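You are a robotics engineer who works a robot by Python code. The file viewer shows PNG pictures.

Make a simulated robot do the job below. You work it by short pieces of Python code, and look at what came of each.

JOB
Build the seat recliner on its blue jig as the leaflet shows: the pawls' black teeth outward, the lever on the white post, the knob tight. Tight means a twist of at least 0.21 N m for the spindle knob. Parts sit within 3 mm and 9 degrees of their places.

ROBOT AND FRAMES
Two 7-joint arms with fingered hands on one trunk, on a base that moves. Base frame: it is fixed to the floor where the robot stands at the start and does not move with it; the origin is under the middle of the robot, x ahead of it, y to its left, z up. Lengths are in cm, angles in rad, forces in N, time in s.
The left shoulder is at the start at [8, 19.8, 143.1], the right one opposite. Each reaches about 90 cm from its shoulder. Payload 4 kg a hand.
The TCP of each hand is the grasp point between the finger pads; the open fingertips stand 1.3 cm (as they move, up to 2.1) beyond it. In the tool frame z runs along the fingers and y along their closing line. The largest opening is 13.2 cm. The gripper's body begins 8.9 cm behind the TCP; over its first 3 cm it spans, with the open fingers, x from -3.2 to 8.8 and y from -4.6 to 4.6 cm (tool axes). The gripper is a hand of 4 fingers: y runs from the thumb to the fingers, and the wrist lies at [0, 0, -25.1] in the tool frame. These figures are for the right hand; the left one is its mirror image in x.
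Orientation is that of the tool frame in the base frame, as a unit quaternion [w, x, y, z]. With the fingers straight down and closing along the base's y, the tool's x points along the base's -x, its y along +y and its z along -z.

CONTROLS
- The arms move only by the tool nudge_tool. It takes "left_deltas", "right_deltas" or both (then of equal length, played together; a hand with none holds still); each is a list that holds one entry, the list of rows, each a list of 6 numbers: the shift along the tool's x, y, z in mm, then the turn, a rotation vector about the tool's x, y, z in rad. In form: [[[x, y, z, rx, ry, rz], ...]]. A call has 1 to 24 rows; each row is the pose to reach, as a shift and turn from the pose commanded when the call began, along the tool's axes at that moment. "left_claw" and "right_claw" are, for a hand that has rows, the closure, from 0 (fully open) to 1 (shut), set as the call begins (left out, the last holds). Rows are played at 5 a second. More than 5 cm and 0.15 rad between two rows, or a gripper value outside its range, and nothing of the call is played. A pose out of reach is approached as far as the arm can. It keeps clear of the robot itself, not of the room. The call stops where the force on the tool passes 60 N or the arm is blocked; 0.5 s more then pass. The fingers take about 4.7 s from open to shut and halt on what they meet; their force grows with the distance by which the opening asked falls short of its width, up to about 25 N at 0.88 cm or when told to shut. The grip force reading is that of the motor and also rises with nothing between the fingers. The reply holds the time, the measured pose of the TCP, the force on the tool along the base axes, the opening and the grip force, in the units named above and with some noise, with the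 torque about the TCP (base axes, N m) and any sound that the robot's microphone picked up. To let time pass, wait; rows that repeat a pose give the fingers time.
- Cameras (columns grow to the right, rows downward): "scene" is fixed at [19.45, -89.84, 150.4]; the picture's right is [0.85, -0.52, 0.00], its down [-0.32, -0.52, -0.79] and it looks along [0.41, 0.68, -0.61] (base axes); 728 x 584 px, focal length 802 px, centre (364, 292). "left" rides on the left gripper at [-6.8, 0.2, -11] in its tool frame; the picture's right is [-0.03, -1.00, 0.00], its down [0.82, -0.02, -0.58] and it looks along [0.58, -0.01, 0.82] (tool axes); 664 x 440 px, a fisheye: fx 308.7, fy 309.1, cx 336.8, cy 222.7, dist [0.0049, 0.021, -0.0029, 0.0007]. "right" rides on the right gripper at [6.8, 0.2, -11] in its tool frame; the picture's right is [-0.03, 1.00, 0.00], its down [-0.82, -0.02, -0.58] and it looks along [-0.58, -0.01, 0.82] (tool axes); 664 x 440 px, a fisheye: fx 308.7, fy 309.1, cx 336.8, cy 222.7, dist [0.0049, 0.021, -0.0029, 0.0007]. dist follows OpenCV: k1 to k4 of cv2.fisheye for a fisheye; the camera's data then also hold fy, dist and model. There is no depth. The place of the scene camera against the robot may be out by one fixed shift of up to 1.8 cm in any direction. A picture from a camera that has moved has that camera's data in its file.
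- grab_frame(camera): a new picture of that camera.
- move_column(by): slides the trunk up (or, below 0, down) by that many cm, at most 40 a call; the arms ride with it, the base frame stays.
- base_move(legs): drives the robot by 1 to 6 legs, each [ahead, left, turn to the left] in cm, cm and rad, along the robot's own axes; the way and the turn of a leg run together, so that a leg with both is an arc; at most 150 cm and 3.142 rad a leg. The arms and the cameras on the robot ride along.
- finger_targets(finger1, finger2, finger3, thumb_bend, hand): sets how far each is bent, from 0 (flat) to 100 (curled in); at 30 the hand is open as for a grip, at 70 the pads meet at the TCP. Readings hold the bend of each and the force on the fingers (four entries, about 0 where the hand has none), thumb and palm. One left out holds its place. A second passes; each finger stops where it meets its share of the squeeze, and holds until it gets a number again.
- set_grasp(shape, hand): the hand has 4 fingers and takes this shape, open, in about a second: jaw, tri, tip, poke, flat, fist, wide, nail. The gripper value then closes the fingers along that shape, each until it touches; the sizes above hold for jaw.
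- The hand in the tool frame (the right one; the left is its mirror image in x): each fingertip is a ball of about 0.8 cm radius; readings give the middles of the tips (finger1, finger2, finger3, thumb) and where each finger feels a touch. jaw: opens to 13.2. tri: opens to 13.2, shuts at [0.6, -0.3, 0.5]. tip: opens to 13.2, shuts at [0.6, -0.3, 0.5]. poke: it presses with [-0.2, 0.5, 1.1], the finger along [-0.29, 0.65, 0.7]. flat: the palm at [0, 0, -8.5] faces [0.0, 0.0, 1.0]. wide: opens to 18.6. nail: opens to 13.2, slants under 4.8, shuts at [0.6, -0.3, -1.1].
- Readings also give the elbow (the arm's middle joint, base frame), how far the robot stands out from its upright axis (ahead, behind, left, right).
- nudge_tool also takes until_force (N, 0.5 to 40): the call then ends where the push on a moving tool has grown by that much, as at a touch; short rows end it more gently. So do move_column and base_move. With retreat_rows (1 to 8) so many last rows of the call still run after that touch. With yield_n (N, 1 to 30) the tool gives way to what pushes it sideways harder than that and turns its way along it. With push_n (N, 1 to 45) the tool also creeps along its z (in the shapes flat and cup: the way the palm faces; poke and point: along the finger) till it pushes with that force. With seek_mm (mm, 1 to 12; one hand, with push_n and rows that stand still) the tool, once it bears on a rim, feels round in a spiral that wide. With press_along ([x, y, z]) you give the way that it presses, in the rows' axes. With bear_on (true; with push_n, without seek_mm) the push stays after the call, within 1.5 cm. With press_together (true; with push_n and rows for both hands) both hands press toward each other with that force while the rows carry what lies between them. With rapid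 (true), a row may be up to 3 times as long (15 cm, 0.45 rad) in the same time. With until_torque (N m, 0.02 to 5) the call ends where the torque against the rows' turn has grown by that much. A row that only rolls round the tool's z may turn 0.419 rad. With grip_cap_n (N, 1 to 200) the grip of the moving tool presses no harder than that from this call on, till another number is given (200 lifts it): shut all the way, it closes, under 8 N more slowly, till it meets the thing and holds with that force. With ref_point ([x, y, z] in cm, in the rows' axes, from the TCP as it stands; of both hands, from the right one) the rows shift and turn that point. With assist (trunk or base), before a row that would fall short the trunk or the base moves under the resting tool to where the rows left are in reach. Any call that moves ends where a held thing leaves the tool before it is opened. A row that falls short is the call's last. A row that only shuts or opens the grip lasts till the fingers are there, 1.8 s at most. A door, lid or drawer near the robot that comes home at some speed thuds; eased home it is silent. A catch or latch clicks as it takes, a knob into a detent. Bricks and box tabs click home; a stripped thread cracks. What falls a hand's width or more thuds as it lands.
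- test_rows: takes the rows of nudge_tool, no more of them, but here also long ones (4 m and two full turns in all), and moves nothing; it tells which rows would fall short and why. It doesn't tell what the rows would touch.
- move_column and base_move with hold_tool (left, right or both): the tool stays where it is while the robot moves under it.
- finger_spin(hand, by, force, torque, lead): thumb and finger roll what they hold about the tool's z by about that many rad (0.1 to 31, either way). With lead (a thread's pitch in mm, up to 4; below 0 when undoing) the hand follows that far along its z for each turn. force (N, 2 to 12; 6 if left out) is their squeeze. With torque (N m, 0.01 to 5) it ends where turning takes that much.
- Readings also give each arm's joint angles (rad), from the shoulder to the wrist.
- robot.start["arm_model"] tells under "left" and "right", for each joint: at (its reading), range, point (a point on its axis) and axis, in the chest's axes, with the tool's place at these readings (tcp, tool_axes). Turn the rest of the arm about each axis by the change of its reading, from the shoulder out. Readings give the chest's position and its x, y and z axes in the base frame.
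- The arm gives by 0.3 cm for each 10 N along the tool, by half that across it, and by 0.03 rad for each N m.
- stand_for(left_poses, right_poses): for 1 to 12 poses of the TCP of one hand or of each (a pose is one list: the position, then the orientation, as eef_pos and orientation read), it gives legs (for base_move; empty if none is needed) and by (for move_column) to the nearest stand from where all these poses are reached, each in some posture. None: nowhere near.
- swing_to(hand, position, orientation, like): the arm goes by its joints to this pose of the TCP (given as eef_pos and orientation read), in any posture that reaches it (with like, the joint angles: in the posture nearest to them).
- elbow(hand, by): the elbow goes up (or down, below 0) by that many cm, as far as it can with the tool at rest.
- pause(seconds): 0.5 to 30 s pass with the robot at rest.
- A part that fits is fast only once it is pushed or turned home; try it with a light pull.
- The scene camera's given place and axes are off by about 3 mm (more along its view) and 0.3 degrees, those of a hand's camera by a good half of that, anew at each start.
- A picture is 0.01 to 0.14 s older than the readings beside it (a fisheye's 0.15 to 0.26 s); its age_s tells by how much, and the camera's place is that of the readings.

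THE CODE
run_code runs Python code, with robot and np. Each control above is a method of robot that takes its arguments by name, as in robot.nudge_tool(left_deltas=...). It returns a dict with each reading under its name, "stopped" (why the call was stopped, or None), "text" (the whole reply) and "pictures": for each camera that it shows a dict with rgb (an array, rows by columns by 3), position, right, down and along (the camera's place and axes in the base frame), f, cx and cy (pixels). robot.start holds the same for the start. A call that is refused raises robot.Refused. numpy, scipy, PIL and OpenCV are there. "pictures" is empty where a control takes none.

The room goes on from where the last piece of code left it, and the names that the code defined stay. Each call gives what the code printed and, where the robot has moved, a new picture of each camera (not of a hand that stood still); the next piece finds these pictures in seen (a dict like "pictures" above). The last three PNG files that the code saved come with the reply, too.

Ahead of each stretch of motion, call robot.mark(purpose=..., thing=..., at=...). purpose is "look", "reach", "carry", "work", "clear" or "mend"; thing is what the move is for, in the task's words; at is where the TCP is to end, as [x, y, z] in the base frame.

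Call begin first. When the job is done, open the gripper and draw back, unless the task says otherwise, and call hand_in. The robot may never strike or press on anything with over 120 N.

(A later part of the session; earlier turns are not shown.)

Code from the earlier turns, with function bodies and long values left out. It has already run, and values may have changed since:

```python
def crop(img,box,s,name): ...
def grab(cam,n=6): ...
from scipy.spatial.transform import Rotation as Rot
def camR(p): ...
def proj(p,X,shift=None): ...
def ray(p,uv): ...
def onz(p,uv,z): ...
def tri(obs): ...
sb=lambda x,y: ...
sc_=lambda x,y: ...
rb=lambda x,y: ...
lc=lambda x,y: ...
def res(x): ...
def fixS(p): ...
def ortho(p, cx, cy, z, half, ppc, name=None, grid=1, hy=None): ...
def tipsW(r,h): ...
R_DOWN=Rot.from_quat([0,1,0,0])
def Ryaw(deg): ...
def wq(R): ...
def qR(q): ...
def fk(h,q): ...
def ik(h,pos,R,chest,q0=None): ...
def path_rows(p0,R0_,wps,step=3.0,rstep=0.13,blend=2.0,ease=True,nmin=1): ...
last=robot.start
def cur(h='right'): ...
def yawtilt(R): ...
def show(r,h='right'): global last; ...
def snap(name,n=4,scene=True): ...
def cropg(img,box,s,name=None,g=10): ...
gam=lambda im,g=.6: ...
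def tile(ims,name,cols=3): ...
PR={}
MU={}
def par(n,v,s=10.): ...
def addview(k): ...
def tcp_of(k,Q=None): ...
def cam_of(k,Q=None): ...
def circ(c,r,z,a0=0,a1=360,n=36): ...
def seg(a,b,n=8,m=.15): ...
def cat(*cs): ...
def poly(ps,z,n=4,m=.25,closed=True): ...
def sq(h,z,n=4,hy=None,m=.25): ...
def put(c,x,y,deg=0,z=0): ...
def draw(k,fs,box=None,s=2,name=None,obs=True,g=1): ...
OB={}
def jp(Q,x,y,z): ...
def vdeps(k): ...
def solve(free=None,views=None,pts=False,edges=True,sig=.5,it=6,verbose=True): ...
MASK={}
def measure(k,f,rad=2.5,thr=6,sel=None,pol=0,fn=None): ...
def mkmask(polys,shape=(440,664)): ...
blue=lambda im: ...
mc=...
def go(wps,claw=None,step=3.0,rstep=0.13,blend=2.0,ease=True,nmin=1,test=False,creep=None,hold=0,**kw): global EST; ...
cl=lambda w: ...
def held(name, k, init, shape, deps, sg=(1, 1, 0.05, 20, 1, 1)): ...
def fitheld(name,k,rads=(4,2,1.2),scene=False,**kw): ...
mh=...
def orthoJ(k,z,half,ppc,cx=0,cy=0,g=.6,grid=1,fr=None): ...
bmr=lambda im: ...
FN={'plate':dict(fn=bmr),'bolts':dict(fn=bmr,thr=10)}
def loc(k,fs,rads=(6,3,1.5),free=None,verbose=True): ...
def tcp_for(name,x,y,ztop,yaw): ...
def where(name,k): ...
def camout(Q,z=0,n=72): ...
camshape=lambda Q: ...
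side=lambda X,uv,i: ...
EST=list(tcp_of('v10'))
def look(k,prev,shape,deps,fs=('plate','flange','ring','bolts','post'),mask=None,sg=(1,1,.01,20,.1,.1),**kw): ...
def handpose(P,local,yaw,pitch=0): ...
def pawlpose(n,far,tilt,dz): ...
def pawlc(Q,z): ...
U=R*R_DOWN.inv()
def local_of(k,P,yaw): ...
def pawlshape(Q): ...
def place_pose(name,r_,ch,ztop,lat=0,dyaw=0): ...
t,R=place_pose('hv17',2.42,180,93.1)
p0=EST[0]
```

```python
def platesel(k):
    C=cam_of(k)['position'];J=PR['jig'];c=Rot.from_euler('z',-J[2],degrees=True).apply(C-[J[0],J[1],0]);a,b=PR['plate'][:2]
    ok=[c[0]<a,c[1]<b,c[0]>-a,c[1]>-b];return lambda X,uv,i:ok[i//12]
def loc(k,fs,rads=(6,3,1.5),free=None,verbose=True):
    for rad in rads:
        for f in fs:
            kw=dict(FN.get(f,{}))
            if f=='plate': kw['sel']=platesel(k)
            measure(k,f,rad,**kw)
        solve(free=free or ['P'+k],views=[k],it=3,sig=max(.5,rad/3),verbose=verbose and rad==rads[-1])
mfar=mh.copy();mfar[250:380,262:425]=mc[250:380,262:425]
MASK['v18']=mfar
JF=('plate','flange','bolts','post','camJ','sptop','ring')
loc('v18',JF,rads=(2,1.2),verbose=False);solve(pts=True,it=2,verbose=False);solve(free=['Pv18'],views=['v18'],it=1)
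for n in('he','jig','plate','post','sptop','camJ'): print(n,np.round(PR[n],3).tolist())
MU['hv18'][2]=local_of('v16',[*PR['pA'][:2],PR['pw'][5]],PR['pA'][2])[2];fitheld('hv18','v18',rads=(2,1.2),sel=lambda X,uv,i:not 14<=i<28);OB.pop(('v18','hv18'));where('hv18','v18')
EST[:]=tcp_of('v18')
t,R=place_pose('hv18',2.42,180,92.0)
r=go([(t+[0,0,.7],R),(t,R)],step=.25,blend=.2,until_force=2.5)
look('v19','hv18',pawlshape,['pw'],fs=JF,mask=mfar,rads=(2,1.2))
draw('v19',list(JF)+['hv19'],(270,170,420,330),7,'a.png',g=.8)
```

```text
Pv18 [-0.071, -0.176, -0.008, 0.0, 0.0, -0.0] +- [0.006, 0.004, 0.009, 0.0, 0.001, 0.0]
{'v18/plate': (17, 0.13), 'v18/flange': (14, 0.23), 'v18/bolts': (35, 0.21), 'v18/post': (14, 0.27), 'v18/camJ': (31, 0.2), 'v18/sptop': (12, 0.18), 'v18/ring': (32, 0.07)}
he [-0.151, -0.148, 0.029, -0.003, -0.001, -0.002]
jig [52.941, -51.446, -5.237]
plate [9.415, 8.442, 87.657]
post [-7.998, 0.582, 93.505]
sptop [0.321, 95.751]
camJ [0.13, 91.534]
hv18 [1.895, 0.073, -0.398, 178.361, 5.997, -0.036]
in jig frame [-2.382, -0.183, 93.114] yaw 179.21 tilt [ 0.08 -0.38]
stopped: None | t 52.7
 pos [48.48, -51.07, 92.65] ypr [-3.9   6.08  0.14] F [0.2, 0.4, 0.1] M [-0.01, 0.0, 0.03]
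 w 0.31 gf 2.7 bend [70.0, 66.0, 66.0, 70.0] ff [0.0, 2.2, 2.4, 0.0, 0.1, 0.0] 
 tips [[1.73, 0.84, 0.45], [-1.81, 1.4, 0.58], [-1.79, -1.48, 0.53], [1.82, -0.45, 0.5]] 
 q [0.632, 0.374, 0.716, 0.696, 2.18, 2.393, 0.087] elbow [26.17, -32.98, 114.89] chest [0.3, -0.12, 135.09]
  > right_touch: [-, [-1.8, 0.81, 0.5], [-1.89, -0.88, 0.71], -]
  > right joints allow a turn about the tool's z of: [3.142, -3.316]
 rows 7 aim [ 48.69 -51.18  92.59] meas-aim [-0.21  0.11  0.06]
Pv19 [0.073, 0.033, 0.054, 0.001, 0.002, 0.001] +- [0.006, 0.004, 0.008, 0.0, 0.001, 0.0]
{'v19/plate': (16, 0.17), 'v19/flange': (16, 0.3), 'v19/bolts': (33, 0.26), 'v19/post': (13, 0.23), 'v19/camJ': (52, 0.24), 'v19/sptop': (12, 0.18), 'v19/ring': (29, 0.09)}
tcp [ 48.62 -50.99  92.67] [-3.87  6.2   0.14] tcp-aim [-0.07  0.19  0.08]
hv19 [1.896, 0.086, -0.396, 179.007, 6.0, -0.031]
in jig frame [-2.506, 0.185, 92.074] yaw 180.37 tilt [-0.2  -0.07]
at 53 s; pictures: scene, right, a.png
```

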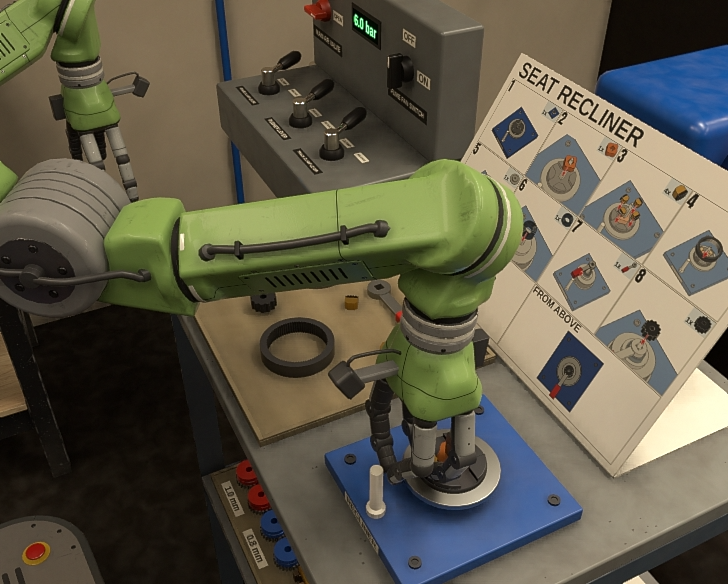

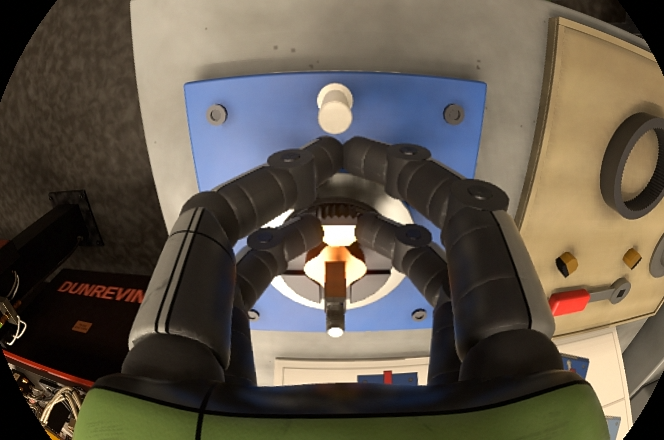

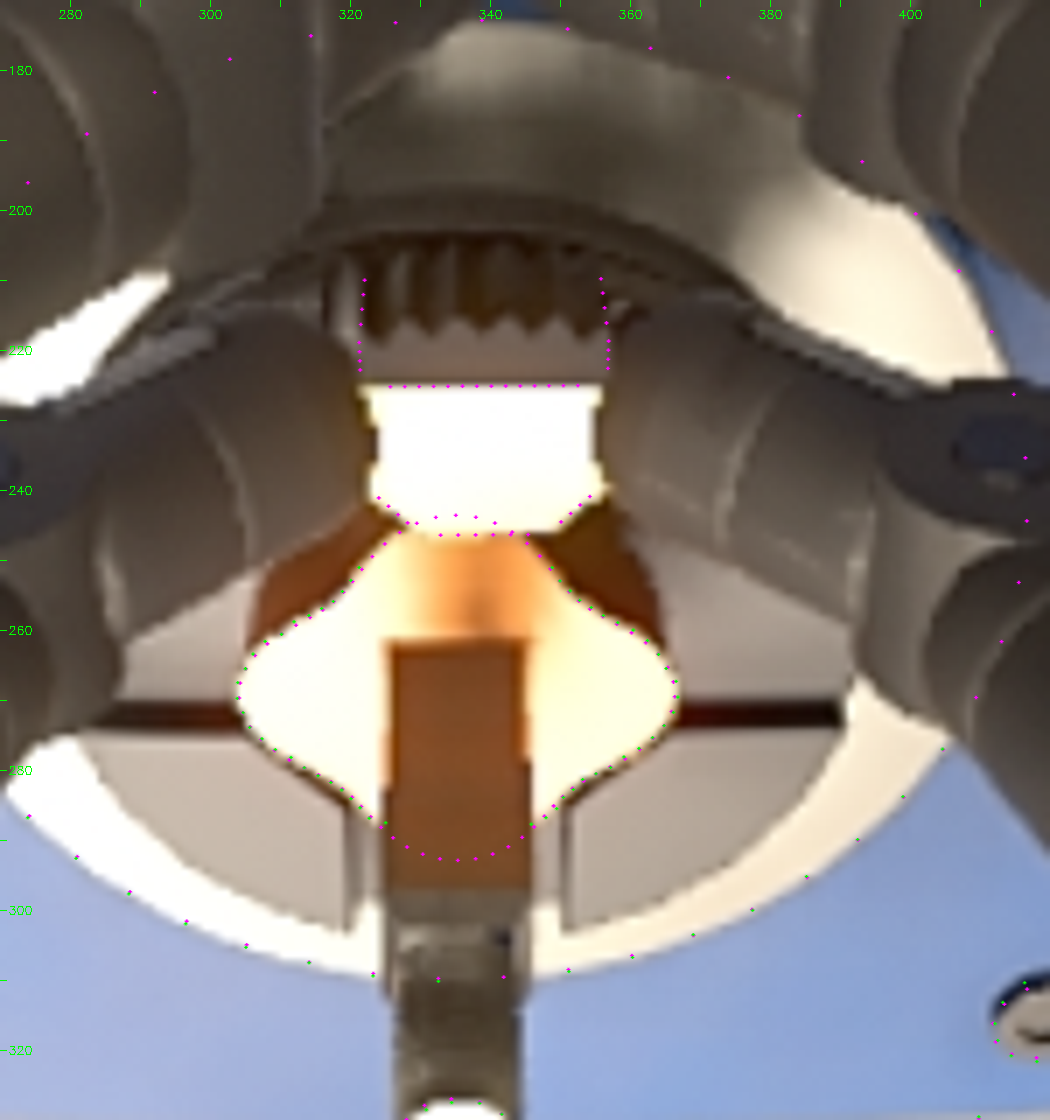

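```python
t,R=place_pose('hv19',2.38,180,91.97)
r=go([(t,EST[1])],step=.07,ease=False,hold=1)
look('v20','hv19',pawlshape,['pw'],fs=JF,mask=mfar,rads=(2,1.2))
draw('v20',list(JF)+['hv20'],(270,170,420,330),7,'a.png',g=.8)
```

```text
stopped: None | t 53.7
 pos [48.71, -51.22, 92.73] ypr [-3.9   6.08  0.14] F [-0.1, 0.6, 2.6] M [0.02, -0.05, -0.04]
 w 0.25 gf 3.0 bend [70.0, 66.0, 66.0, 70.0] ff [0.0, 3.5, 3.6, 0.0, 0.0, 0.0] 
 tips [[1.73, 0.84, 0.45], [-1.81, 1.4, 0.58], [-1.81, -1.41, 0.52], [1.82, -0.45, 0.5]] 
 q [0.632, 0.387, 0.703, 0.691, 2.187, 2.384, 0.094] elbow [26.46, -32.86, 115.04] chest [0.26, -0.08, 135.09]
  > right_touch: [-, [-1.97, 1.0, 0.81], [-2.0, -0.99, 0.78], -]
  > right joints allow a turn about the tool's z of: [3.142, -3.316]
 rows 5 aim [ 48.73 -51.18  92.56] meas-aim [-0.02 -0.04  0.17]
Pv20 [0.017, 0.065, -0.032, -0.0, 0.001, 0.001] +- [0.006, 0.004, 0.008, 0.0, 0.001, 0.0]
{'v20/plate': (17, 0.08), 'v20/flange': (16, 0.27), 'v20/bolts': (31, 0.2), 'v20/post': (14, 0.18), 'v20/camJ': (50, 0.26), 'v20/sptop': (12, 0.08), 'v20/ring': (27, 0.11)}
tcp [ 48.75 -51.12  92.61] [-3.89  6.15  0.08] tcp-aim [0.02 0.05 0.05]
hv20 [1.897, 0.097, -0.393, 179.013, 6.008, -0.037]
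in jig frame [-2.364, 0.078, 92.016] yaw 180.35 tilt [-0.14 -0.01]
at 54 s; pictures: scene, a.png
```

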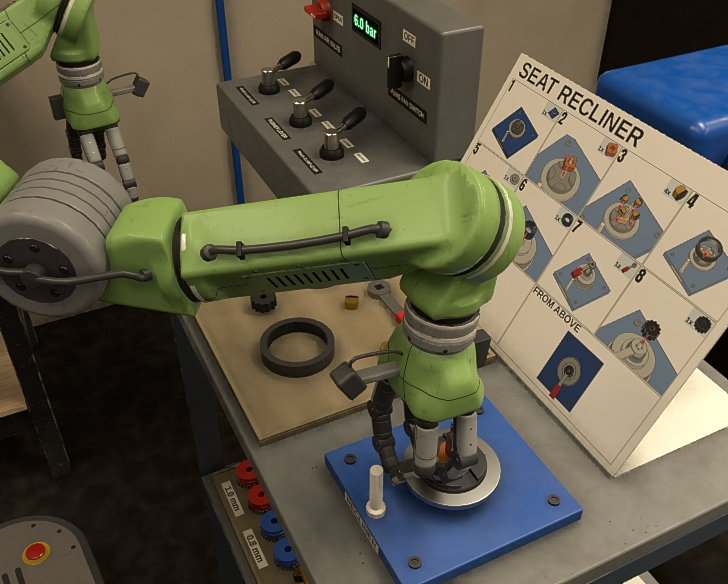

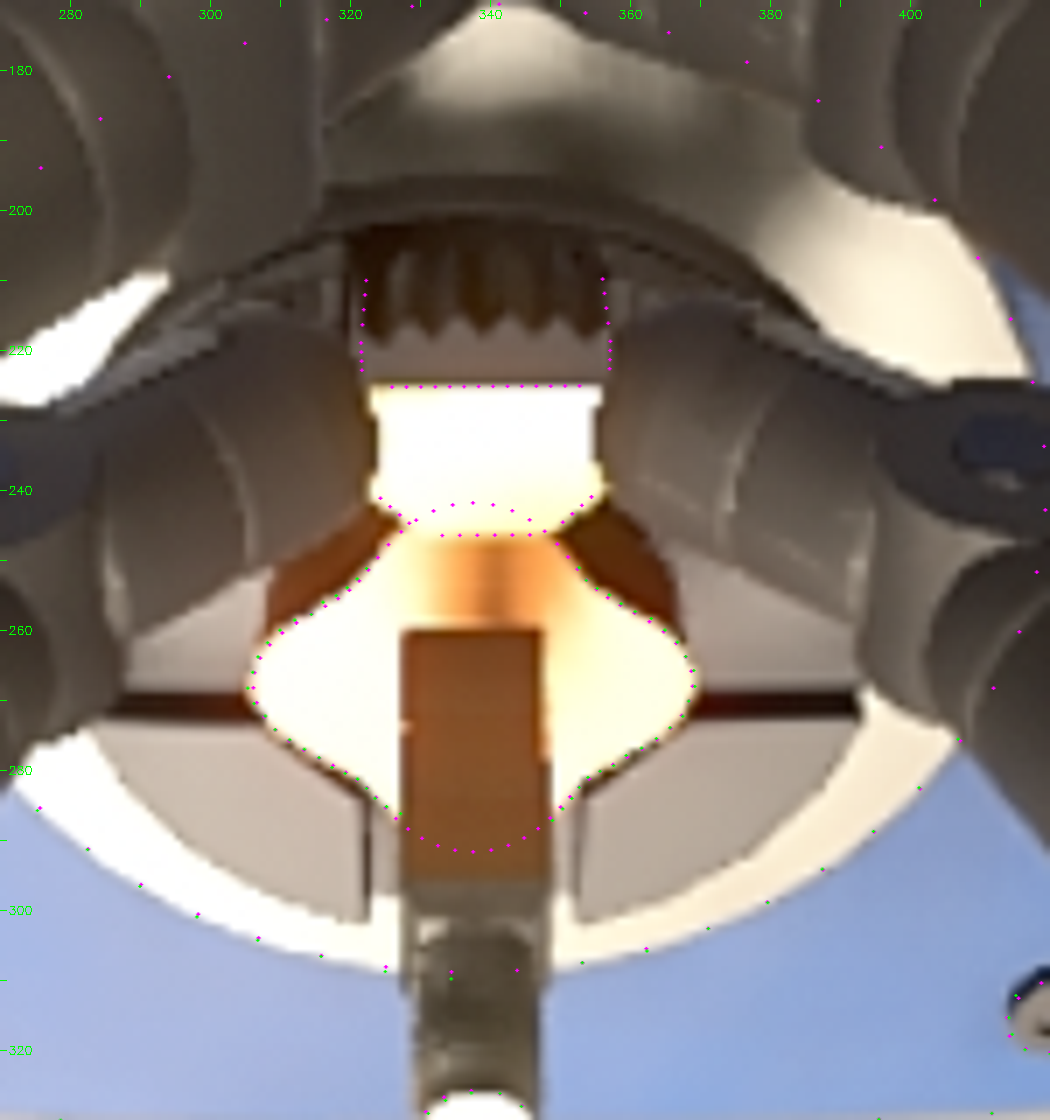

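```python
t,R=place_pose('hv20',2.375,180,92.07)
r=go([(t,EST[1])],step=.05,ease=False,hold=1)
look('v21','hv20',pawlshape,['pw'],fs=JF,mask=mfar,rads=(2,1.2))
def chan(name,k,ch):
    t,R=tcp_of(k);U=R*R_DOWN.inv();h=PR[name];X=t+U.apply(h[:3]);e=(U*Rot.from_euler('ZYX',h[3:6],degrees=True)).as_euler('ZYX',degrees=True)
    d=Rot.from_euler('z',-PR['jig'][2]-ch,degrees=True).apply(X-[*PR['jig'][:2],0]);return d,(e[0]-PR['jig'][2]-ch+180)%360-180
d,a=chan('hv21','v21',180);print(d,a)
def release_pawl(k,prev,ch,thing):
    robot.mark(purpose='clear',thing=thing,at=[float(v) for v in EST[0]])
    go([],claw=cl(2.5),hold=2)
    U=EST[1]*R_DOWN.inv();h=PR[prev].copy();h[:3]+=U.inv().apply([0,0,PR['camJ'][1]-(EST[0]+U.apply(h[:3]))[2]])
    look(k,h,pawlshape,['pw'],fs=JF,mask=mc,rads=(4,2,1.2));print('channel',chan('h'+k,k,ch))
if abs(d[1])<.05:
    release_pawl('v22','hv21',180,'first pawl')
    draw('v22',list(JF)+['hv22'],(270,170,420,330),7,'a.png',g=.8)
```

```text
stopped: None | t 54.4
 pos [48.71, -51.3, 92.61] ypr [-3.9   6.08  0.14] F [0.4, -0.2, 1.4] M [-0.01, 0.0, 0.01]
 w 0.25 gf 3.0 bend [70.0, 66.0, 66.0, 70.0] ff [0.0, 3.1, 3.1, 0.1, 0.0, 0.0] 
 tips [[1.73, 0.84, 0.45], [-1.81, 1.4, 0.58], [-1.81, -1.41, 0.52], [1.82, -0.45, 0.5]] 
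 q [0.634, 0.387, 0.703, 0.689, 2.185, 2.384, 0.091] elbow [26.46, -32.86, 115.04] chest [0.3, -0.1, 135.09]
  > right_touch: [-, [-1.97, 0.88, 0.64], [-1.99, -0.91, 0.69], -]
  > right joints allow a turn about the tool's z of: [3.142, -3.316]
 rows 3 aim [ 48.73 -51.19  92.66] meas-aim [-0.02 -0.11 -0.05]
Pv21 [0.044, 0.109, -0.018, -0.0, 0.001, 0.001] +- [0.005, 0.004, 0.008, 0.0, 0.001, 0.0]
{'v21/plate': (16, 0.11), 'v21/flange': (15, 0.24), 'v21/bolts': (30, 0.16), 'v21/post': (14, 0.19), 'v21/camJ': (50, 0.16), 'v21/sptop': (12, 0.16), 'v21/ring': (27, 0.09)}
tcp [ 48.72 -51.2   92.62] [-3.85  6.14  0.13] tcp-aim [-0.01 -0.01 -0.04]
hv21 [1.897, 0.096, -0.39, 179.02, 6.016, -0.045]
in jig frame [-2.39, 0.002, 92.028] yaw 180.4 tilt [-0.13 -0.06]
[ 2.39 -0.   92.03] 0.40301431406223287
stopped: None | t 55.5
 pos [48.71, -51.31, 92.66] ypr [-3.9   6.08  0.14] F [0.7, 0.2, 2.0] M [0.0, -0.03, -0.02]
 w 2.66 gf 0.1 bend [62.0, 62.0, 62.0, 62.0] ff [0.0, 0.6, 1.2, 0.0, 0.1, 0.0] 
 tips [[1.82, 2.06, 0.48], [-1.78, 2.09, 0.45], [-1.81, -2.08, 0.55], [1.95, -1.98, 0.44]] 
 q [0.634, 0.387, 0.703, 0.691, 2.185, 2.386, 0.091] elbow [26.46, -32.86, 115.04] chest [0.28, -0.09, 135.09]
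  > left_mean force: [-0.01, 0.0, -0.27]
  > right_mean force: [0.14, 0.28, 1.17]
  > right_touch: [-, [-2.21, 2.01, 1.5], [-2.27, -2.0, 1.4], -]
  > right joints allow a turn about the tool's z of: [3.142, -3.316]
 rows 2 aim [ 48.72 -51.2   92.62] meas-aim [-0.01 -0.11  0.04]
Pv22 [0.05, 0.065, -0.03, -0.001, 0.001, 0.0] +- [0.005, 0.004, 0.008, 0.0, 0.001, 0.0]
{'v22/plate': (19, 0.13), 'v22/flange': (31, 0.2), 'v22/bolts': (45, 0.34), 'v22/post': (14, 0.18), 'v22/camJ': (62, 0.23), 'v22/sptop': (12, 0.22), 'v22/ring': (28, 0.12)}
tcp [ 48.72 -51.25  92.66] [-3.89  6.13  0.09] tcp-aim [ 0.   -0.05  0.04]
hv22 [2.008, 0.077, -0.878, 179.347, 6.016, -0.051]
in jig frame [-2.324, -0.067, 91.57] yaw 180.69 tilt [-0.12 -0.07]
channel (array([ 2.32,  0.07, 91.57]), np.float64(0.6877017356726753))
at 56 s; pictures: scene, right, a.png
```

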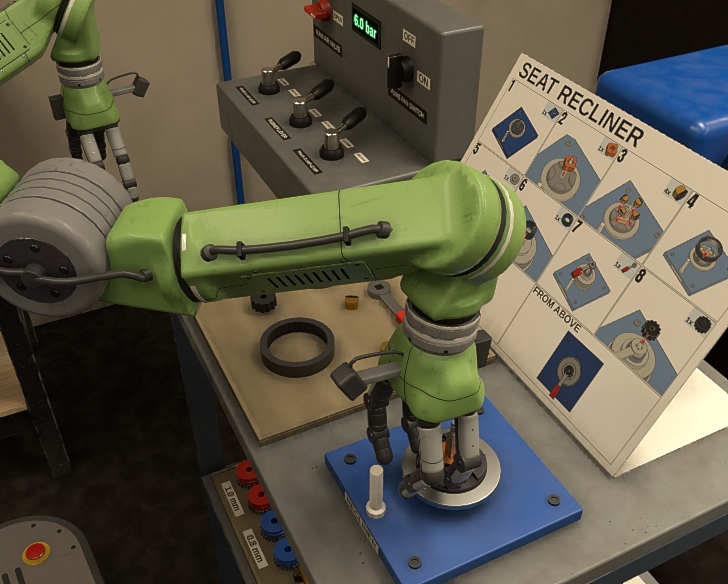

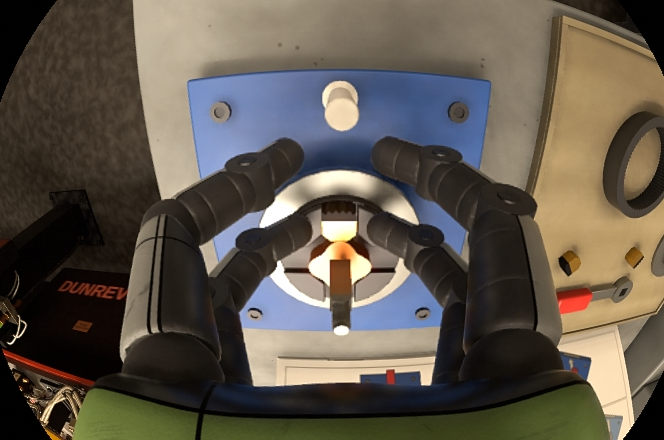

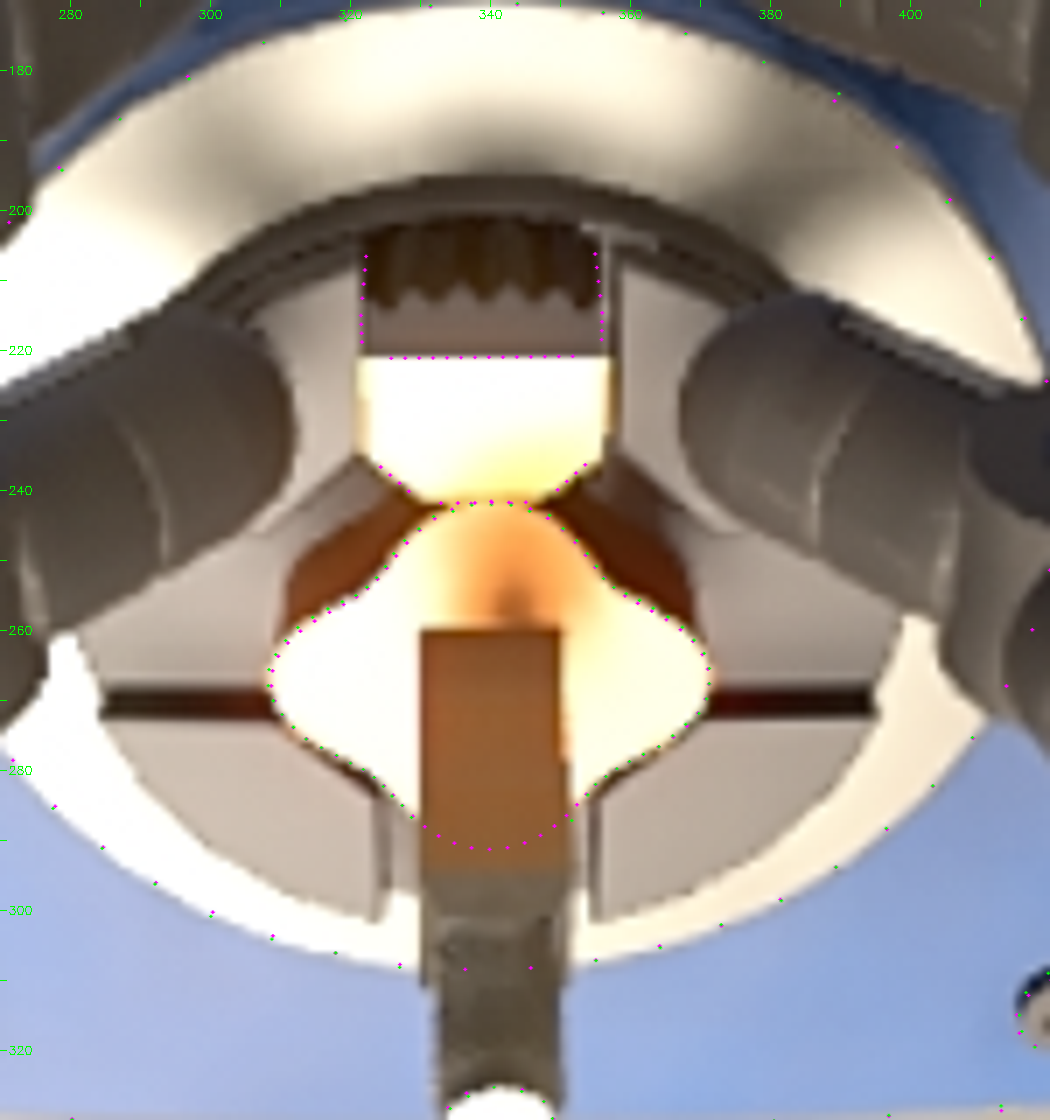

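```python
def fingers_pts(t,R,y):
    U=R*R_DOWN.inv();out=[]
    k=np.clip((2.1-y)/1.3,-.6,1);dy=1.55+.4*k;dz=1.58-.45*k
    for sx in(-1,1):
        for sy in(-1,1):
            for u in np.linspace(0,1,5): out.append((t+U.apply([1.8*sx,sy*(y+dy*u),-.48+dz*u]),.8+.2*u,(sx,sy)))
            for e in(-.45,0,.45): out.append((t+U.apply([1.8*sx+e,sy*(y+.05),-1.42]),.12,(sx,sy)));out.append((t+U.apply([1.8*sx+e,sy*(y+.6),-1.0]),.12,(sx,sy)))
    return out
def sd_box(P,c,a,hx,hy,top):
    d=Rot.from_euler('z',-a,degrees=True).apply(P-[c[0],c[1],top]);q=np.array([abs(d[0])-hx,abs(d[1])-hy,d[2]]);return np.linalg.norm(np.maximum(q,0))+min(q.max(),0)
def sd_cyl(P,c,r,top):
    q=np.array([np.hypot(P[0]-c[0],P[1]-c[1])-r,P[2]-top]);return np.linalg.norm(np.maximum(q,0))+min(q.max(),0)
def along(n,d): a=np.radians(PR[n][2]);return PR[n][:2]+d*np.array([np.cos(a),np.sin(a)])
OBS={'hub':lambda P:sd_cyl(P,PR['lever'],1.53,PR['lever'][4]),'arm':lambda P:sd_box(P,along('lever',3.5),PR['lever'][2],2.5,.7,PR['lever'][4]),'grip':lambda P:sd_box(P,along('lever',8.2),PR['lever'][2],2.35,1.05,PR['lever'][4]+.6),
'cover':lambda P:min(sd_cyl(P,PR['cover'],4.32,PR['cover'][3]),sd_cyl(P,PR['cover'],2.6,PR['cover'][5])),'ring':lambda P:sd_cyl(P,PR['ring'],4.32,PR['ring'][3]),'knob':lambda P:sd_cyl(P,PR['knob'],1.75,PR['knob'][3]),'spring':lambda P:sd_cyl(P,PR['spring'],1.95,PR['spring'][3])}
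for n in('pB','pC','pD'): OBS[n]=lambda P,n=n:sd_box(P,along(n,.1),PR[n][2],.8,.8,PR['pw'][5])
def clear(t,R,ys,skip=()):
    res={}
    for y in ys:
        for P,r_,w in fingers_pts(t,R,y):
            for n,f in OBS.items():
                if n in skip: continue
                d=f(P)-r_
                if d<res.get(n,(1.0,))[0]: res[n]=(round(float(d),2),w,y)
    return res
for tilt in(3,6,9): print('D',tilt,clear(*pawlpose('pD',False,tilt,-.05),(2.0,1.4,.8),('pD',)))
for tilt in(0,4): print('C',tilt,clear(*pawlpose('pC',False,tilt,-.05),(2.0,1.4,.8),('pD','pC')))
for tilt in(12,15,18): print('B',tilt,clear(*pawlpose('pB',True,tilt,-.05),(2.0,1.4,.8),('pD','pC','pB')))
print(PR['lever'],PR['pw'],PR['pB'],PR['pC'],PR['pD'])
```

```text
D 3 {'pC': (0.14, (1, 1), 2.0), 'grip': (-0.14, (1, 1), 0.8)}
D 6 {'pC': (0.23, (1, 1), 2.0), 'grip': (-0.13, (1, 1), 0.8)}
D 9 {'pC': (0.29, (1, 1), 2.0), 'grip': (-0.09, (1, 1), 0.8)}
C 0 {'grip': (0.19, (1, 1), 2.0)}
C 4 {'grip': (0.32, (1, 1), 2.0)}
B 12 {'cover': (0.61, (-1, -1), 2.0), 'hub': (-0.19, (-1, 1), 2.0), 'arm': (0.82, (1, 1), 2.0)}
B 15 {'cover': (0.82, (-1, -1), 2.0), 'hub': (-0.02, (-1, 1), 2.0), 'arm': (0.83, (1, 1), 2.0)}
B 18 {'cover': (1.0, (-1, -1), 2.0), 'hub': (0.15, (-1, 1), 2.0), 'arm': (0.84, (1, 1), 2.0)}
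[ 63.66 -22.01 -93.92   0.52  87.72   1.51] [ 0.82  0.45  0.33  0.71  0.42 87.96] [ 59.14 -22.63  53.38] [ 58.19 -32.1  -55.26] [ 59.74 -36.27  53.94]
at 56 s; pictures: none, as the robot has not moved
```

```python
OBS['grip']=lambda P:sd_box(P,along('lever',8.05),PR['lever'][2],2.05,.8,PR['lever'][4]+.35)-.2
print(clear(*pawlpose('pD',False,9,-.05),(2.0,1.4,.8,.5),('pD',)))
t,R=pawlpose('pD',False,9,2.2);p0=EST[0]
robot.mark(purpose='reach',thing='second pawl',at=[float(v) for v in pawlpose('pD',False,9,0)[0]])
w=[([p0[0],p0[1],96.5],EST[1]),([p0[0]+1,p0[1]+3.5,98.6],None),(t+[-1,-1.5,3.0],R),(t,R)]
r=go(w,claw=cl(2.3),step=2.0)
TF=['ring','cover','lever','plate','flange','bolts']
def see_pawl(k,n,fs=None):
    snap(k);addview(k);MASK[k]=mc
    loc(k,fs or TF,rads=(5,3,1.5));EST[:]=tcp_of(k);old=PR[n].copy()
    m=MASK.pop(k)
    for rad in(4,2,1.2): measure(k,n,rad);solve(free=[n],views=[k],verbose=False,sig=max(.5,rad/3))
    MASK[k]=m
    print(n,old,'->',PR[n],'tcp',EST[0])
    draw(k,(fs or TF)+[n],(160,40,520,300),3.5,'a.png',g=.7)
see_pawl('v23','pD')
```

```text
{'pC': (0.29, (1, 1), 2.0), 'grip': (0.23, (1, 1), 0.5)}
stopped: None | t 59.1
 pos [60.84, -34.81, 90.9] ypr [54.06 -8.72 -0.07] F [0.5, -0.4, 0.3] M [-0.05, 0.0, 0.01]
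 w 2.29 gf 0.1 bend [63.0, 63.0, 63.0, 63.0] ff [0.0, 0.0, 0.1, 0.0, 0.0, 0.0] 
 tips [[1.82, 1.88, 0.5], [-1.87, 1.95, 0.5], [-1.85, -1.87, 0.67], [1.95, -1.98, 0.44]] 
 q [0.346, 0.401, 0.635, 0.71, 2.576, 2.096, -0.412] elbow [29.56, -27.17, 114.24] chest [0.35, -0.03, 134.98]
  > right joints allow a turn about the tool's z of: [3.491, -2.618]
 rows 16 aim [ 60.87 -34.8   90.91] meas-aim [-0.03 -0.01 -0.01]
Pv23 [0.008, -0.012, 0.046, 0.001, -0.0, 0.001] +- [0.01, 0.01, 0.012, 0.001, 0.001, 0.001]
{'v23/ring': (37, 0.09), 'v23/lever': (31, 0.11), 'v23/plate': (2, 0.05), 'v23/bolts': (3, 0.21)}
pD [ 59.74 -36.27  53.94] -> [ 59.72 -36.3   54.22] tcp [ 60.99 -34.79  90.96]
at 59 s; pictures: scene, right, a.png
```

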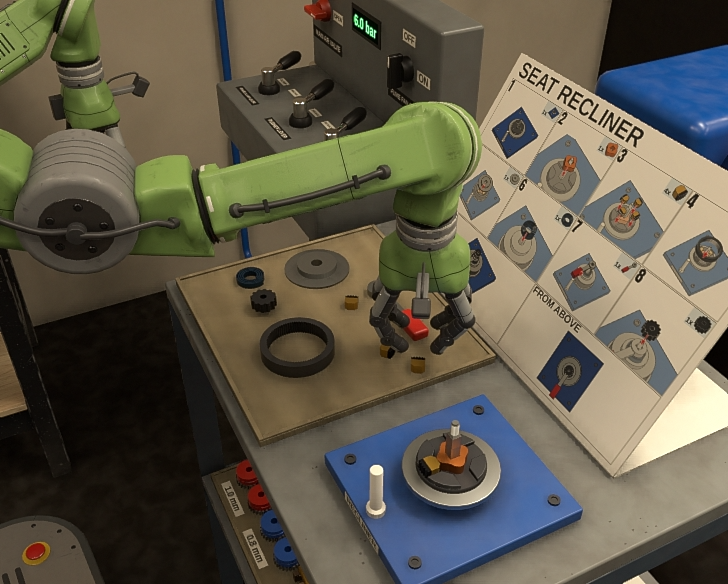

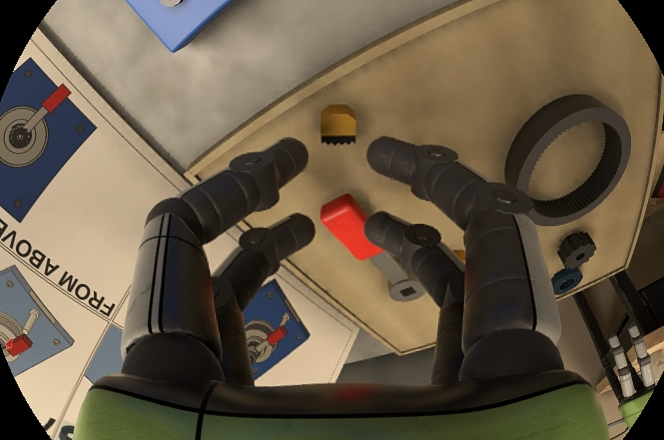

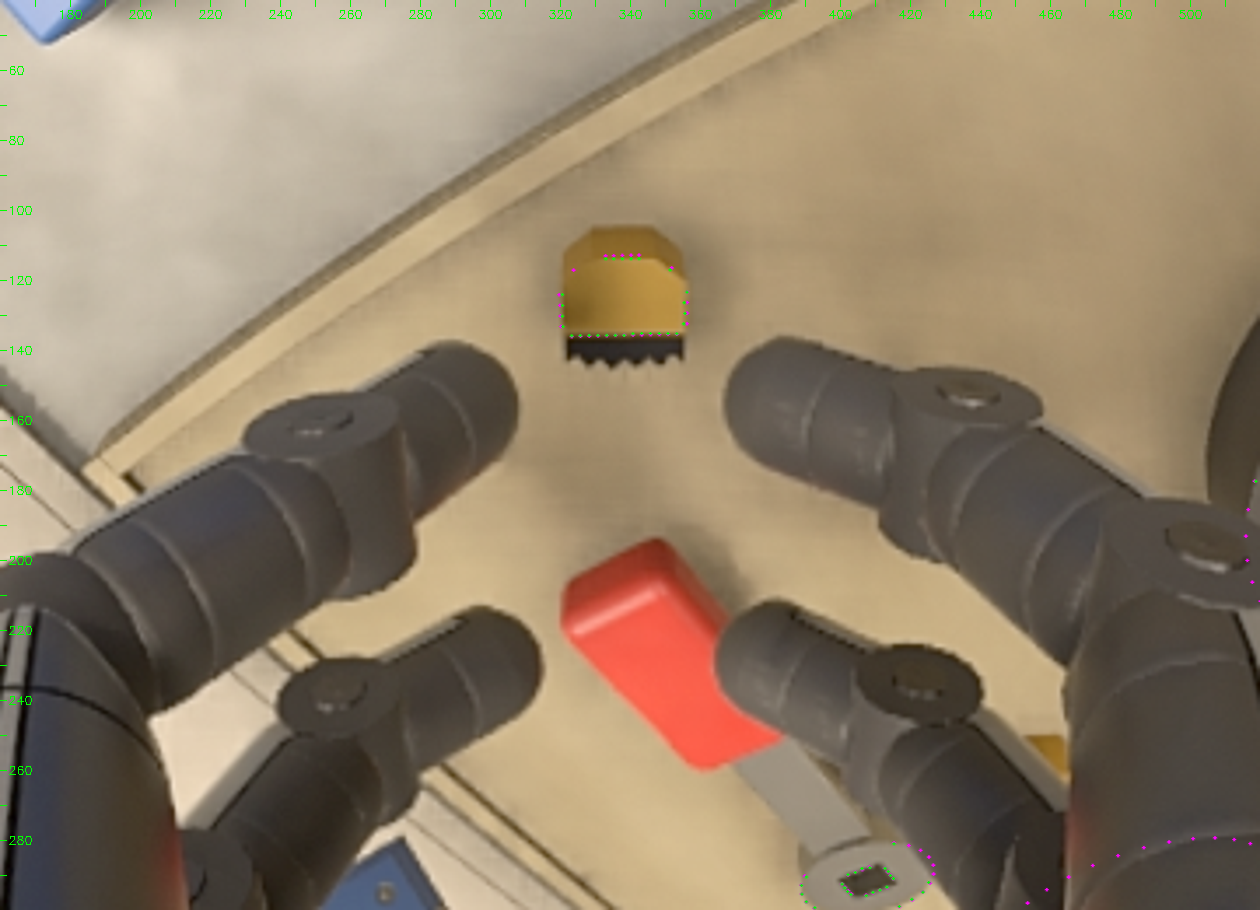

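```python
def pick_pawl(n,far,tilt,k1,k2,thing,at,aim,fs=None):
    fs=fs or TF
    EST[0]=EST[0]*.6+np.array(aim)*.4
    t,R=pawlpose(n,far,tilt,0.03)
    go([(t+[0,0,1.3],R),(t,R)],step=.45,blend=.4,until_force=2.5)
    snap(k1+'a');addview(k1+'a');MASK[k1+'a']=mc;loc(k1+'a',fs,rads=(4,2,1.2),verbose=False);EST[:]=tcp_of(k1+'a');e=t-EST[0];print('left to go',e)
    if np.abs(e).max()>.3: return
    go([(EST[0]+e*.8,EST[1])],claw=1,ease=False,hold=3,grip_cap_n=8)
    snap(k1);addview(k1);MASK[k1]=mfar;loc(k1,fs,rads=(4,2,1.2),verbose=False);EST[:]=tcp_of(k1)
    held('h'+k1,k1,local_of(k1,[*PR[n][:2],PR['pw'][5]],PR[n][2]),PSH[far],['pw'],sg=(1,1,.01,20,.1,.1));fitheld('h'+k1,k1,rads=(3,2,1.2));OB.pop((k1,'h'+k1))
    if max(last['right_finger forces'])<1: return
    robot.mark(purpose='carry',thing=thing,at=at)
    go([(EST[0]+[0,0,2.5],EST[1])],step=.8)
    look(k2,'h'+k1,PSH[far],['pw'],fs=fs,mask=mfar,rads=(2,1.2))
    tile([draw(k,['h'+k],(290,185,390,275) if far else (290,115,390,205),7,g=.7) for k in(k1,k2)],'a.png')
def pawlshapeN(Q):
    w,f,s_,b,bw=.795,.45,.30,.69,.42;z=0
    return cat(seg((f,-w,z),(f,w,z),14,.15),seg((-b,bw,z),(-b,-bw,z),6,.15),seg((-s_,w,z),(-b,bw,z),4,.25),seg((-b,-bw,z),(-s_,-w,z),4,.25),
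               seg((-s_,w,-1.1),(-b,bw,-1.1),5,.25),seg((-b,-bw,-1.1),(-s_,-w,-1.1),5,.25),seg((-s_,w,-.2),(-s_,w,-1),4),seg((-s_,-w,-1),(-s_,-w,-.2),4))
PSH={True:pawlshape,False:pawlshapeN}
pick_pawl('pD',False,9,'v24','v25','second pawl',[57.2,-51.9,92.8],[60.87,-34.8,90.91])
```

```text
stopped: None | t 60.8
 pos [60.52, -34.77, 88.61] ypr [54.06 -8.88 -0.02] F [0.4, -0.7, 0.3] M [0.0, 0.04, -0.01]
 w 2.3 gf 0.1 bend [63.0, 63.0, 63.0, 63.0] ff [0.3, 0.0, 0.1, 0.0, 0.1, 0.0] 
 tips [[1.82, 1.88, 0.5], [-1.87, 1.95, 0.5], [-1.85, -1.87, 0.67], [1.95, -1.98, 0.44]] 
 q [0.347, 0.398, 0.59, 0.714, 2.613, 2.03, -0.382] elbow [29.31, -27.46, 113.65] chest [0.35, -0.03, 134.98]
  > right joints allow a turn about the tool's z of: [3.316, -2.618]
 rows 7 aim [ 60.84 -34.82  88.74] meas-aim [-0.32  0.05 -0.13]
left to go [ 0.1  -0.1  -0.02]
stopped: None | t 62.7
 pos [60.57, -34.84, 88.69] ypr [54.06 -8.88 -0.02] F [1.7, 0.3, 1.9] M [-0.01, -0.04, -0.03]
 w 0.73 gf 8.1 bend [67.0, 71.0, 71.0, 67.0] ff [8.8, 0.0, 0.1, 0.0, 9.5, 0.1] 
 tips [[1.76, 1.38, 0.45], [-1.86, 0.6, 0.39], [-1.83, -0.6, 0.41], [1.75, -1.33, 0.5]] 
 q [0.349, 0.401, 0.585, 0.712, 2.615, 2.026, -0.382] elbow [29.52, -27.31, 113.49] chest [0.33, -0.01, 134.98]
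  > left_mean force: [0.0, 0.01, -0.05]
  > right_mean force: [0.07, 0.03, 1.53]
  > right_touch: [[1.94, 0.92, 0.65], -, -, [1.9, -0.91, 0.72]]
  > right joints allow a turn about the tool's z of: [3.316, -2.618]
 rows 4 aim [ 60.82 -34.8   88.75] meas-aim [-0.25 -0.04 -0.06]
hv24 [-1.914, 0.121, -0.409, 0.528, 8.882, 0.166]
stopped: None | t 64.3
 pos [60.61, -35.07, 91.04] ypr [54.06 -8.88 -0.02] F [-0.5, 0.2, -0.3] M [0.02, 0.01, 0.01]
 w 0.73 gf 8.0 bend [67.0, 71.0, 71.0, 67.0] ff [7.8, 0.0, 0.0, 0.0, 7.8, 0.0] 
 tips [[1.76, 1.38, 0.45], [-1.86, 0.6, 0.39], [-1.83, -0.6, 0.41], [1.75, -1.33, 0.5]] 
 q [0.353, 0.391, 0.644, 0.719, 2.569, 2.108, -0.424] elbow [29.75, -27.84, 114.1] chest [0.35, -0.03, 134.98]
  > right_touch: [[1.83, 0.76, 0.55], -, -, [1.85, -0.81, 0.5]]
  > right joints allow a turn about the tool's z of: [3.491, -2.618]
 rows 6 aim [ 60.75 -34.75  91.16] meas-aim [-0.14 -0.32 -0.12]
Pv25 [0.012, 0.03, -0.098, -0.0, -0.001, 0.0] +- [0.01, 0.01, 0.011, 0.001, 0.001, 0.001]
{'v25/ring': (37, 0.1), 'v25/lever': (21, 0.2), 'v25/plate': (3, 0.08), 'v25/bolts': (6, 0.12)}
tcp [ 60.72 -35.    91.01] [54.04 -8.92 -0.1 ] tcp-aim [-0.03 -0.25 -0.15]
hv25 [-1.91, 0.128, -0.413, 0.779, 8.897, 0.165]
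in jig frame [5.203, 15.581, 90.302] yaw 60.04 tilt [-0.02 -0.05]
at 64 s; pictures: scene, right, a.png
```

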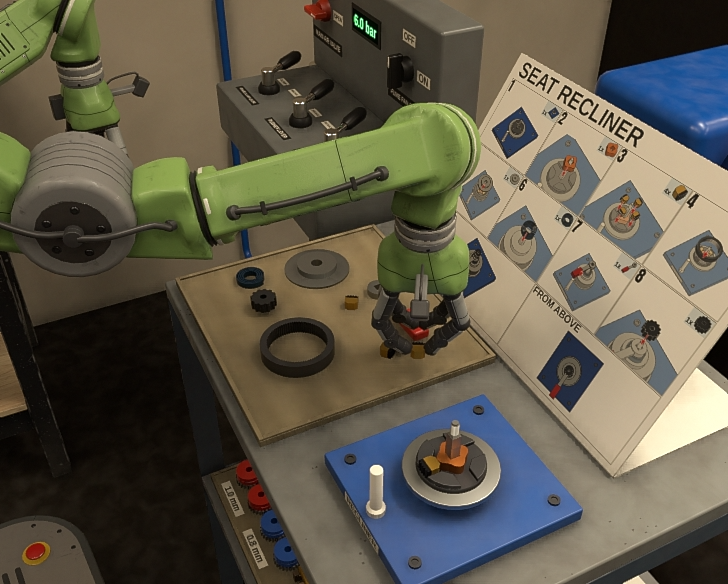

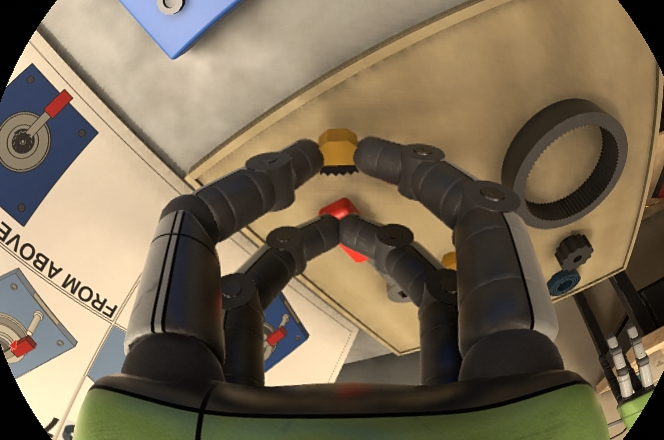

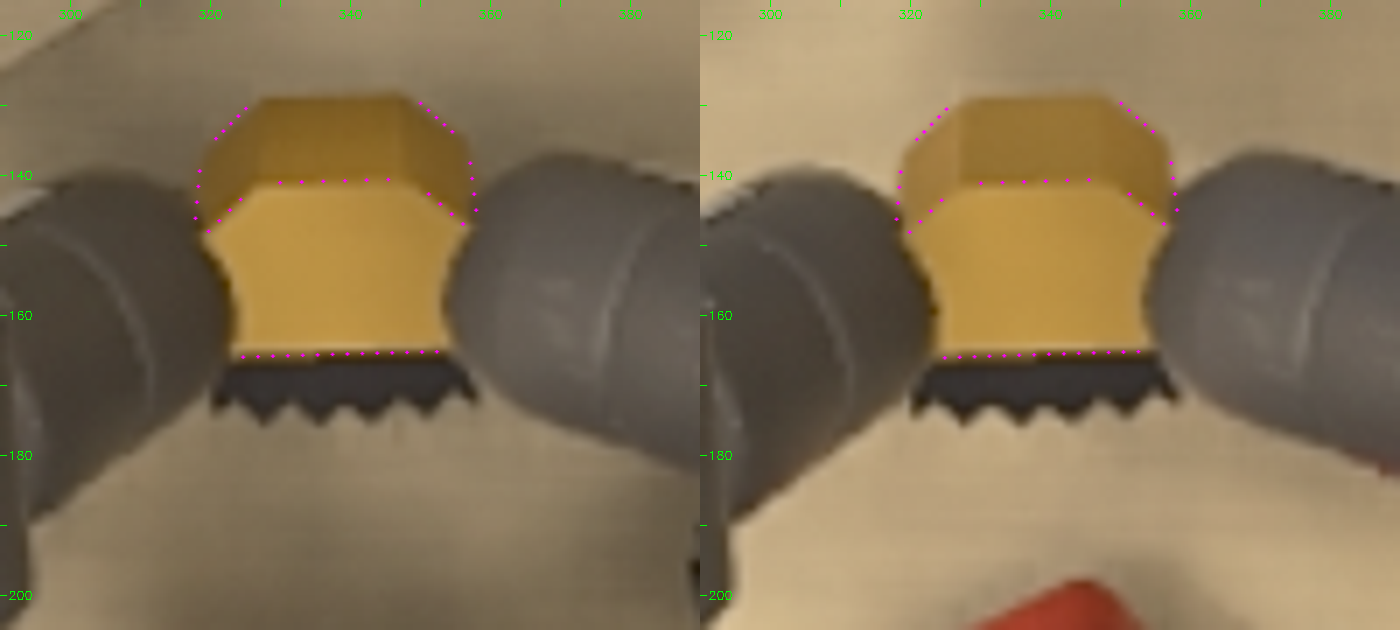

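```python
def bring_pawl(prev,far,ch,k1,k2,via):
    t,R=place_pose(prev,2.48,ch,93.1)
    go(via(t,R)+[(t+[0,0,1.8],R),(t,R)],step=2.2,blend=3)
    shp=PSH[far];sel=None if far else (lambda X,uv,i:i<14 or i>=28)
    look(k1,prev,shp,['pw'],fs=JF,mask=mfar,rads=(2,1.2),sel=sel);print('channel',chan('h'+k1,k1,ch))
    EST[0]=(EST[0]+t)/2
    t,R=place_pose('h'+k1,2.42,ch,92.15)
    go([(t+[0,0,.6],R),(t,R)],step=.25,blend=.2,until_force=2.5)
    look(k2,'h'+k1,shp,['pw'],fs=JF,mask=mfar,rads=(2,1.2),sel=sel);print('channel',chan('h'+k2,k2,ch))
    draw(k2,list(JF)+['h'+k2],(270,170,420,330) if far else (265,50,415,210),7,'a.png',g=.8)
EST[0]=(EST[0]+[60.75,-34.75,91.16])/2
p0=EST[0].copy()
bring_pawl('hv25',False,0,'v26','v27',lambda t,R:[(p0+[0,-3,4.5],None),(t+[.8,2.5,3],R)])
```

```text
stopped: None | t 67.1
 pos [57.42, -52.07, 93.72] ypr [-5.76 -9.19  0.12] F [1.0, -0.8, -0.4] M [-0.04, -0.02, -0.02]
 w 0.73 gf 8.2 bend [67.0, 71.0, 71.0, 67.0] ff [7.8, 0.0, 0.0, 0.0, 7.9, 0.0] 
 tips [[1.76, 1.38, 0.45], [-1.86, 0.6, 0.39], [-1.83, -0.6, 0.41], [1.75, -1.33, 0.5]] 
 q [0.614, 0.532, 0.499, 0.775, 2.534, 2.047, 0.384] elbow [28.21, -33.83, 115.37] chest [0.35, -0.07, 134.98]
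  > right_touch: [[1.87, 0.79, 0.51], -, -, [1.79, -0.84, 0.43]]
  > right joints allow a turn about the tool's z of: [2.618, -3.491]
 rows 12 aim [ 57.21 -51.99  93.8 ] meas-aim [ 0.21 -0.08 -0.08]
Pv26 [0.012, -0.004, 0.014, 0.0, 0.0, 0.0] +- [0.005, 0.006, 0.011, 0.001, 0.001, 0.001]
{'v26/plate': (13, 0.18), 'v26/flange': (25, 0.18), 'v26/camJ': (66, 0.12), 'v26/sptop': (7, 0.65)}
tcp [ 57.45 -52.01  93.71] [-5.8  -9.2   0.13] tcp-aim [ 0.24 -0.02 -0.1 ]
hv26 [-1.903, 0.131, -0.416, 2.438, 8.888, 0.166]
in jig frame [2.73, -0.004, 92.992] yaw 1.87 tilt [-0.31 -0.09]
channel (array([ 2.73, -0.  , 92.99]), np.float64(1.8692567979747423))
stopped: None | t 68.8
 pos [57.06, -52.19, 92.86] ypr [-7.49 -8.95  0.24] F [-0.7, -0.3, 0.1] M [0.0, 0.0, 0.03]
 w 0.73 gf 7.8 bend [67.0, 71.0, 71.0, 67.0] ff [7.7, 0.0, 0.0, 0.0, 8.3, 0.1] 
 tips [[1.76, 1.38, 0.45], [-1.86, 0.6, 0.39], [-1.83, -0.6, 0.41], [1.75, -1.33, 0.5]] 
 q [0.616, 0.531, 0.482, 0.775, 2.539, 2.03, 0.421] elbow [28.21, -33.97, 114.86] chest [0.28, -0.22, 135.02]
  > right_touch: [[1.76, 0.82, 0.47], -, -, [1.82, -0.89, 0.64]]
  > right joints allow a turn about the tool's z of: [2.618, -3.491]
 rows 6 aim [ 57.13 -52.04  92.85] meas-aim [-0.07 -0.15  0.01]
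Pv27 [0.039, 0.066, -0.008, 0.001, 0.0, -0.0] +- [0.005, 0.006, 0.01, 0.001, 0.001, 0.001]
{'v27/plate': (13, 0.25), 'v27/flange': (24, 0.34), 'v27/camJ': (66, 0.15)}
tcp [ 57.1  -52.1   92.81] [-7.61 -8.86  0.32] tcp-aim [-0.03 -0.06 -0.04]
hv27 [-1.912, 0.129, -0.414, 2.78, 8.896, 0.165]
in jig frame [2.388, -0.065, 92.111] yaw 0.42 tilt [0.03 0.06]
channel (array([ 2.39, -0.06, 92.11]), np.float64(0.4207045868459147))
at 69 s; pictures: scene, right, a.png
```

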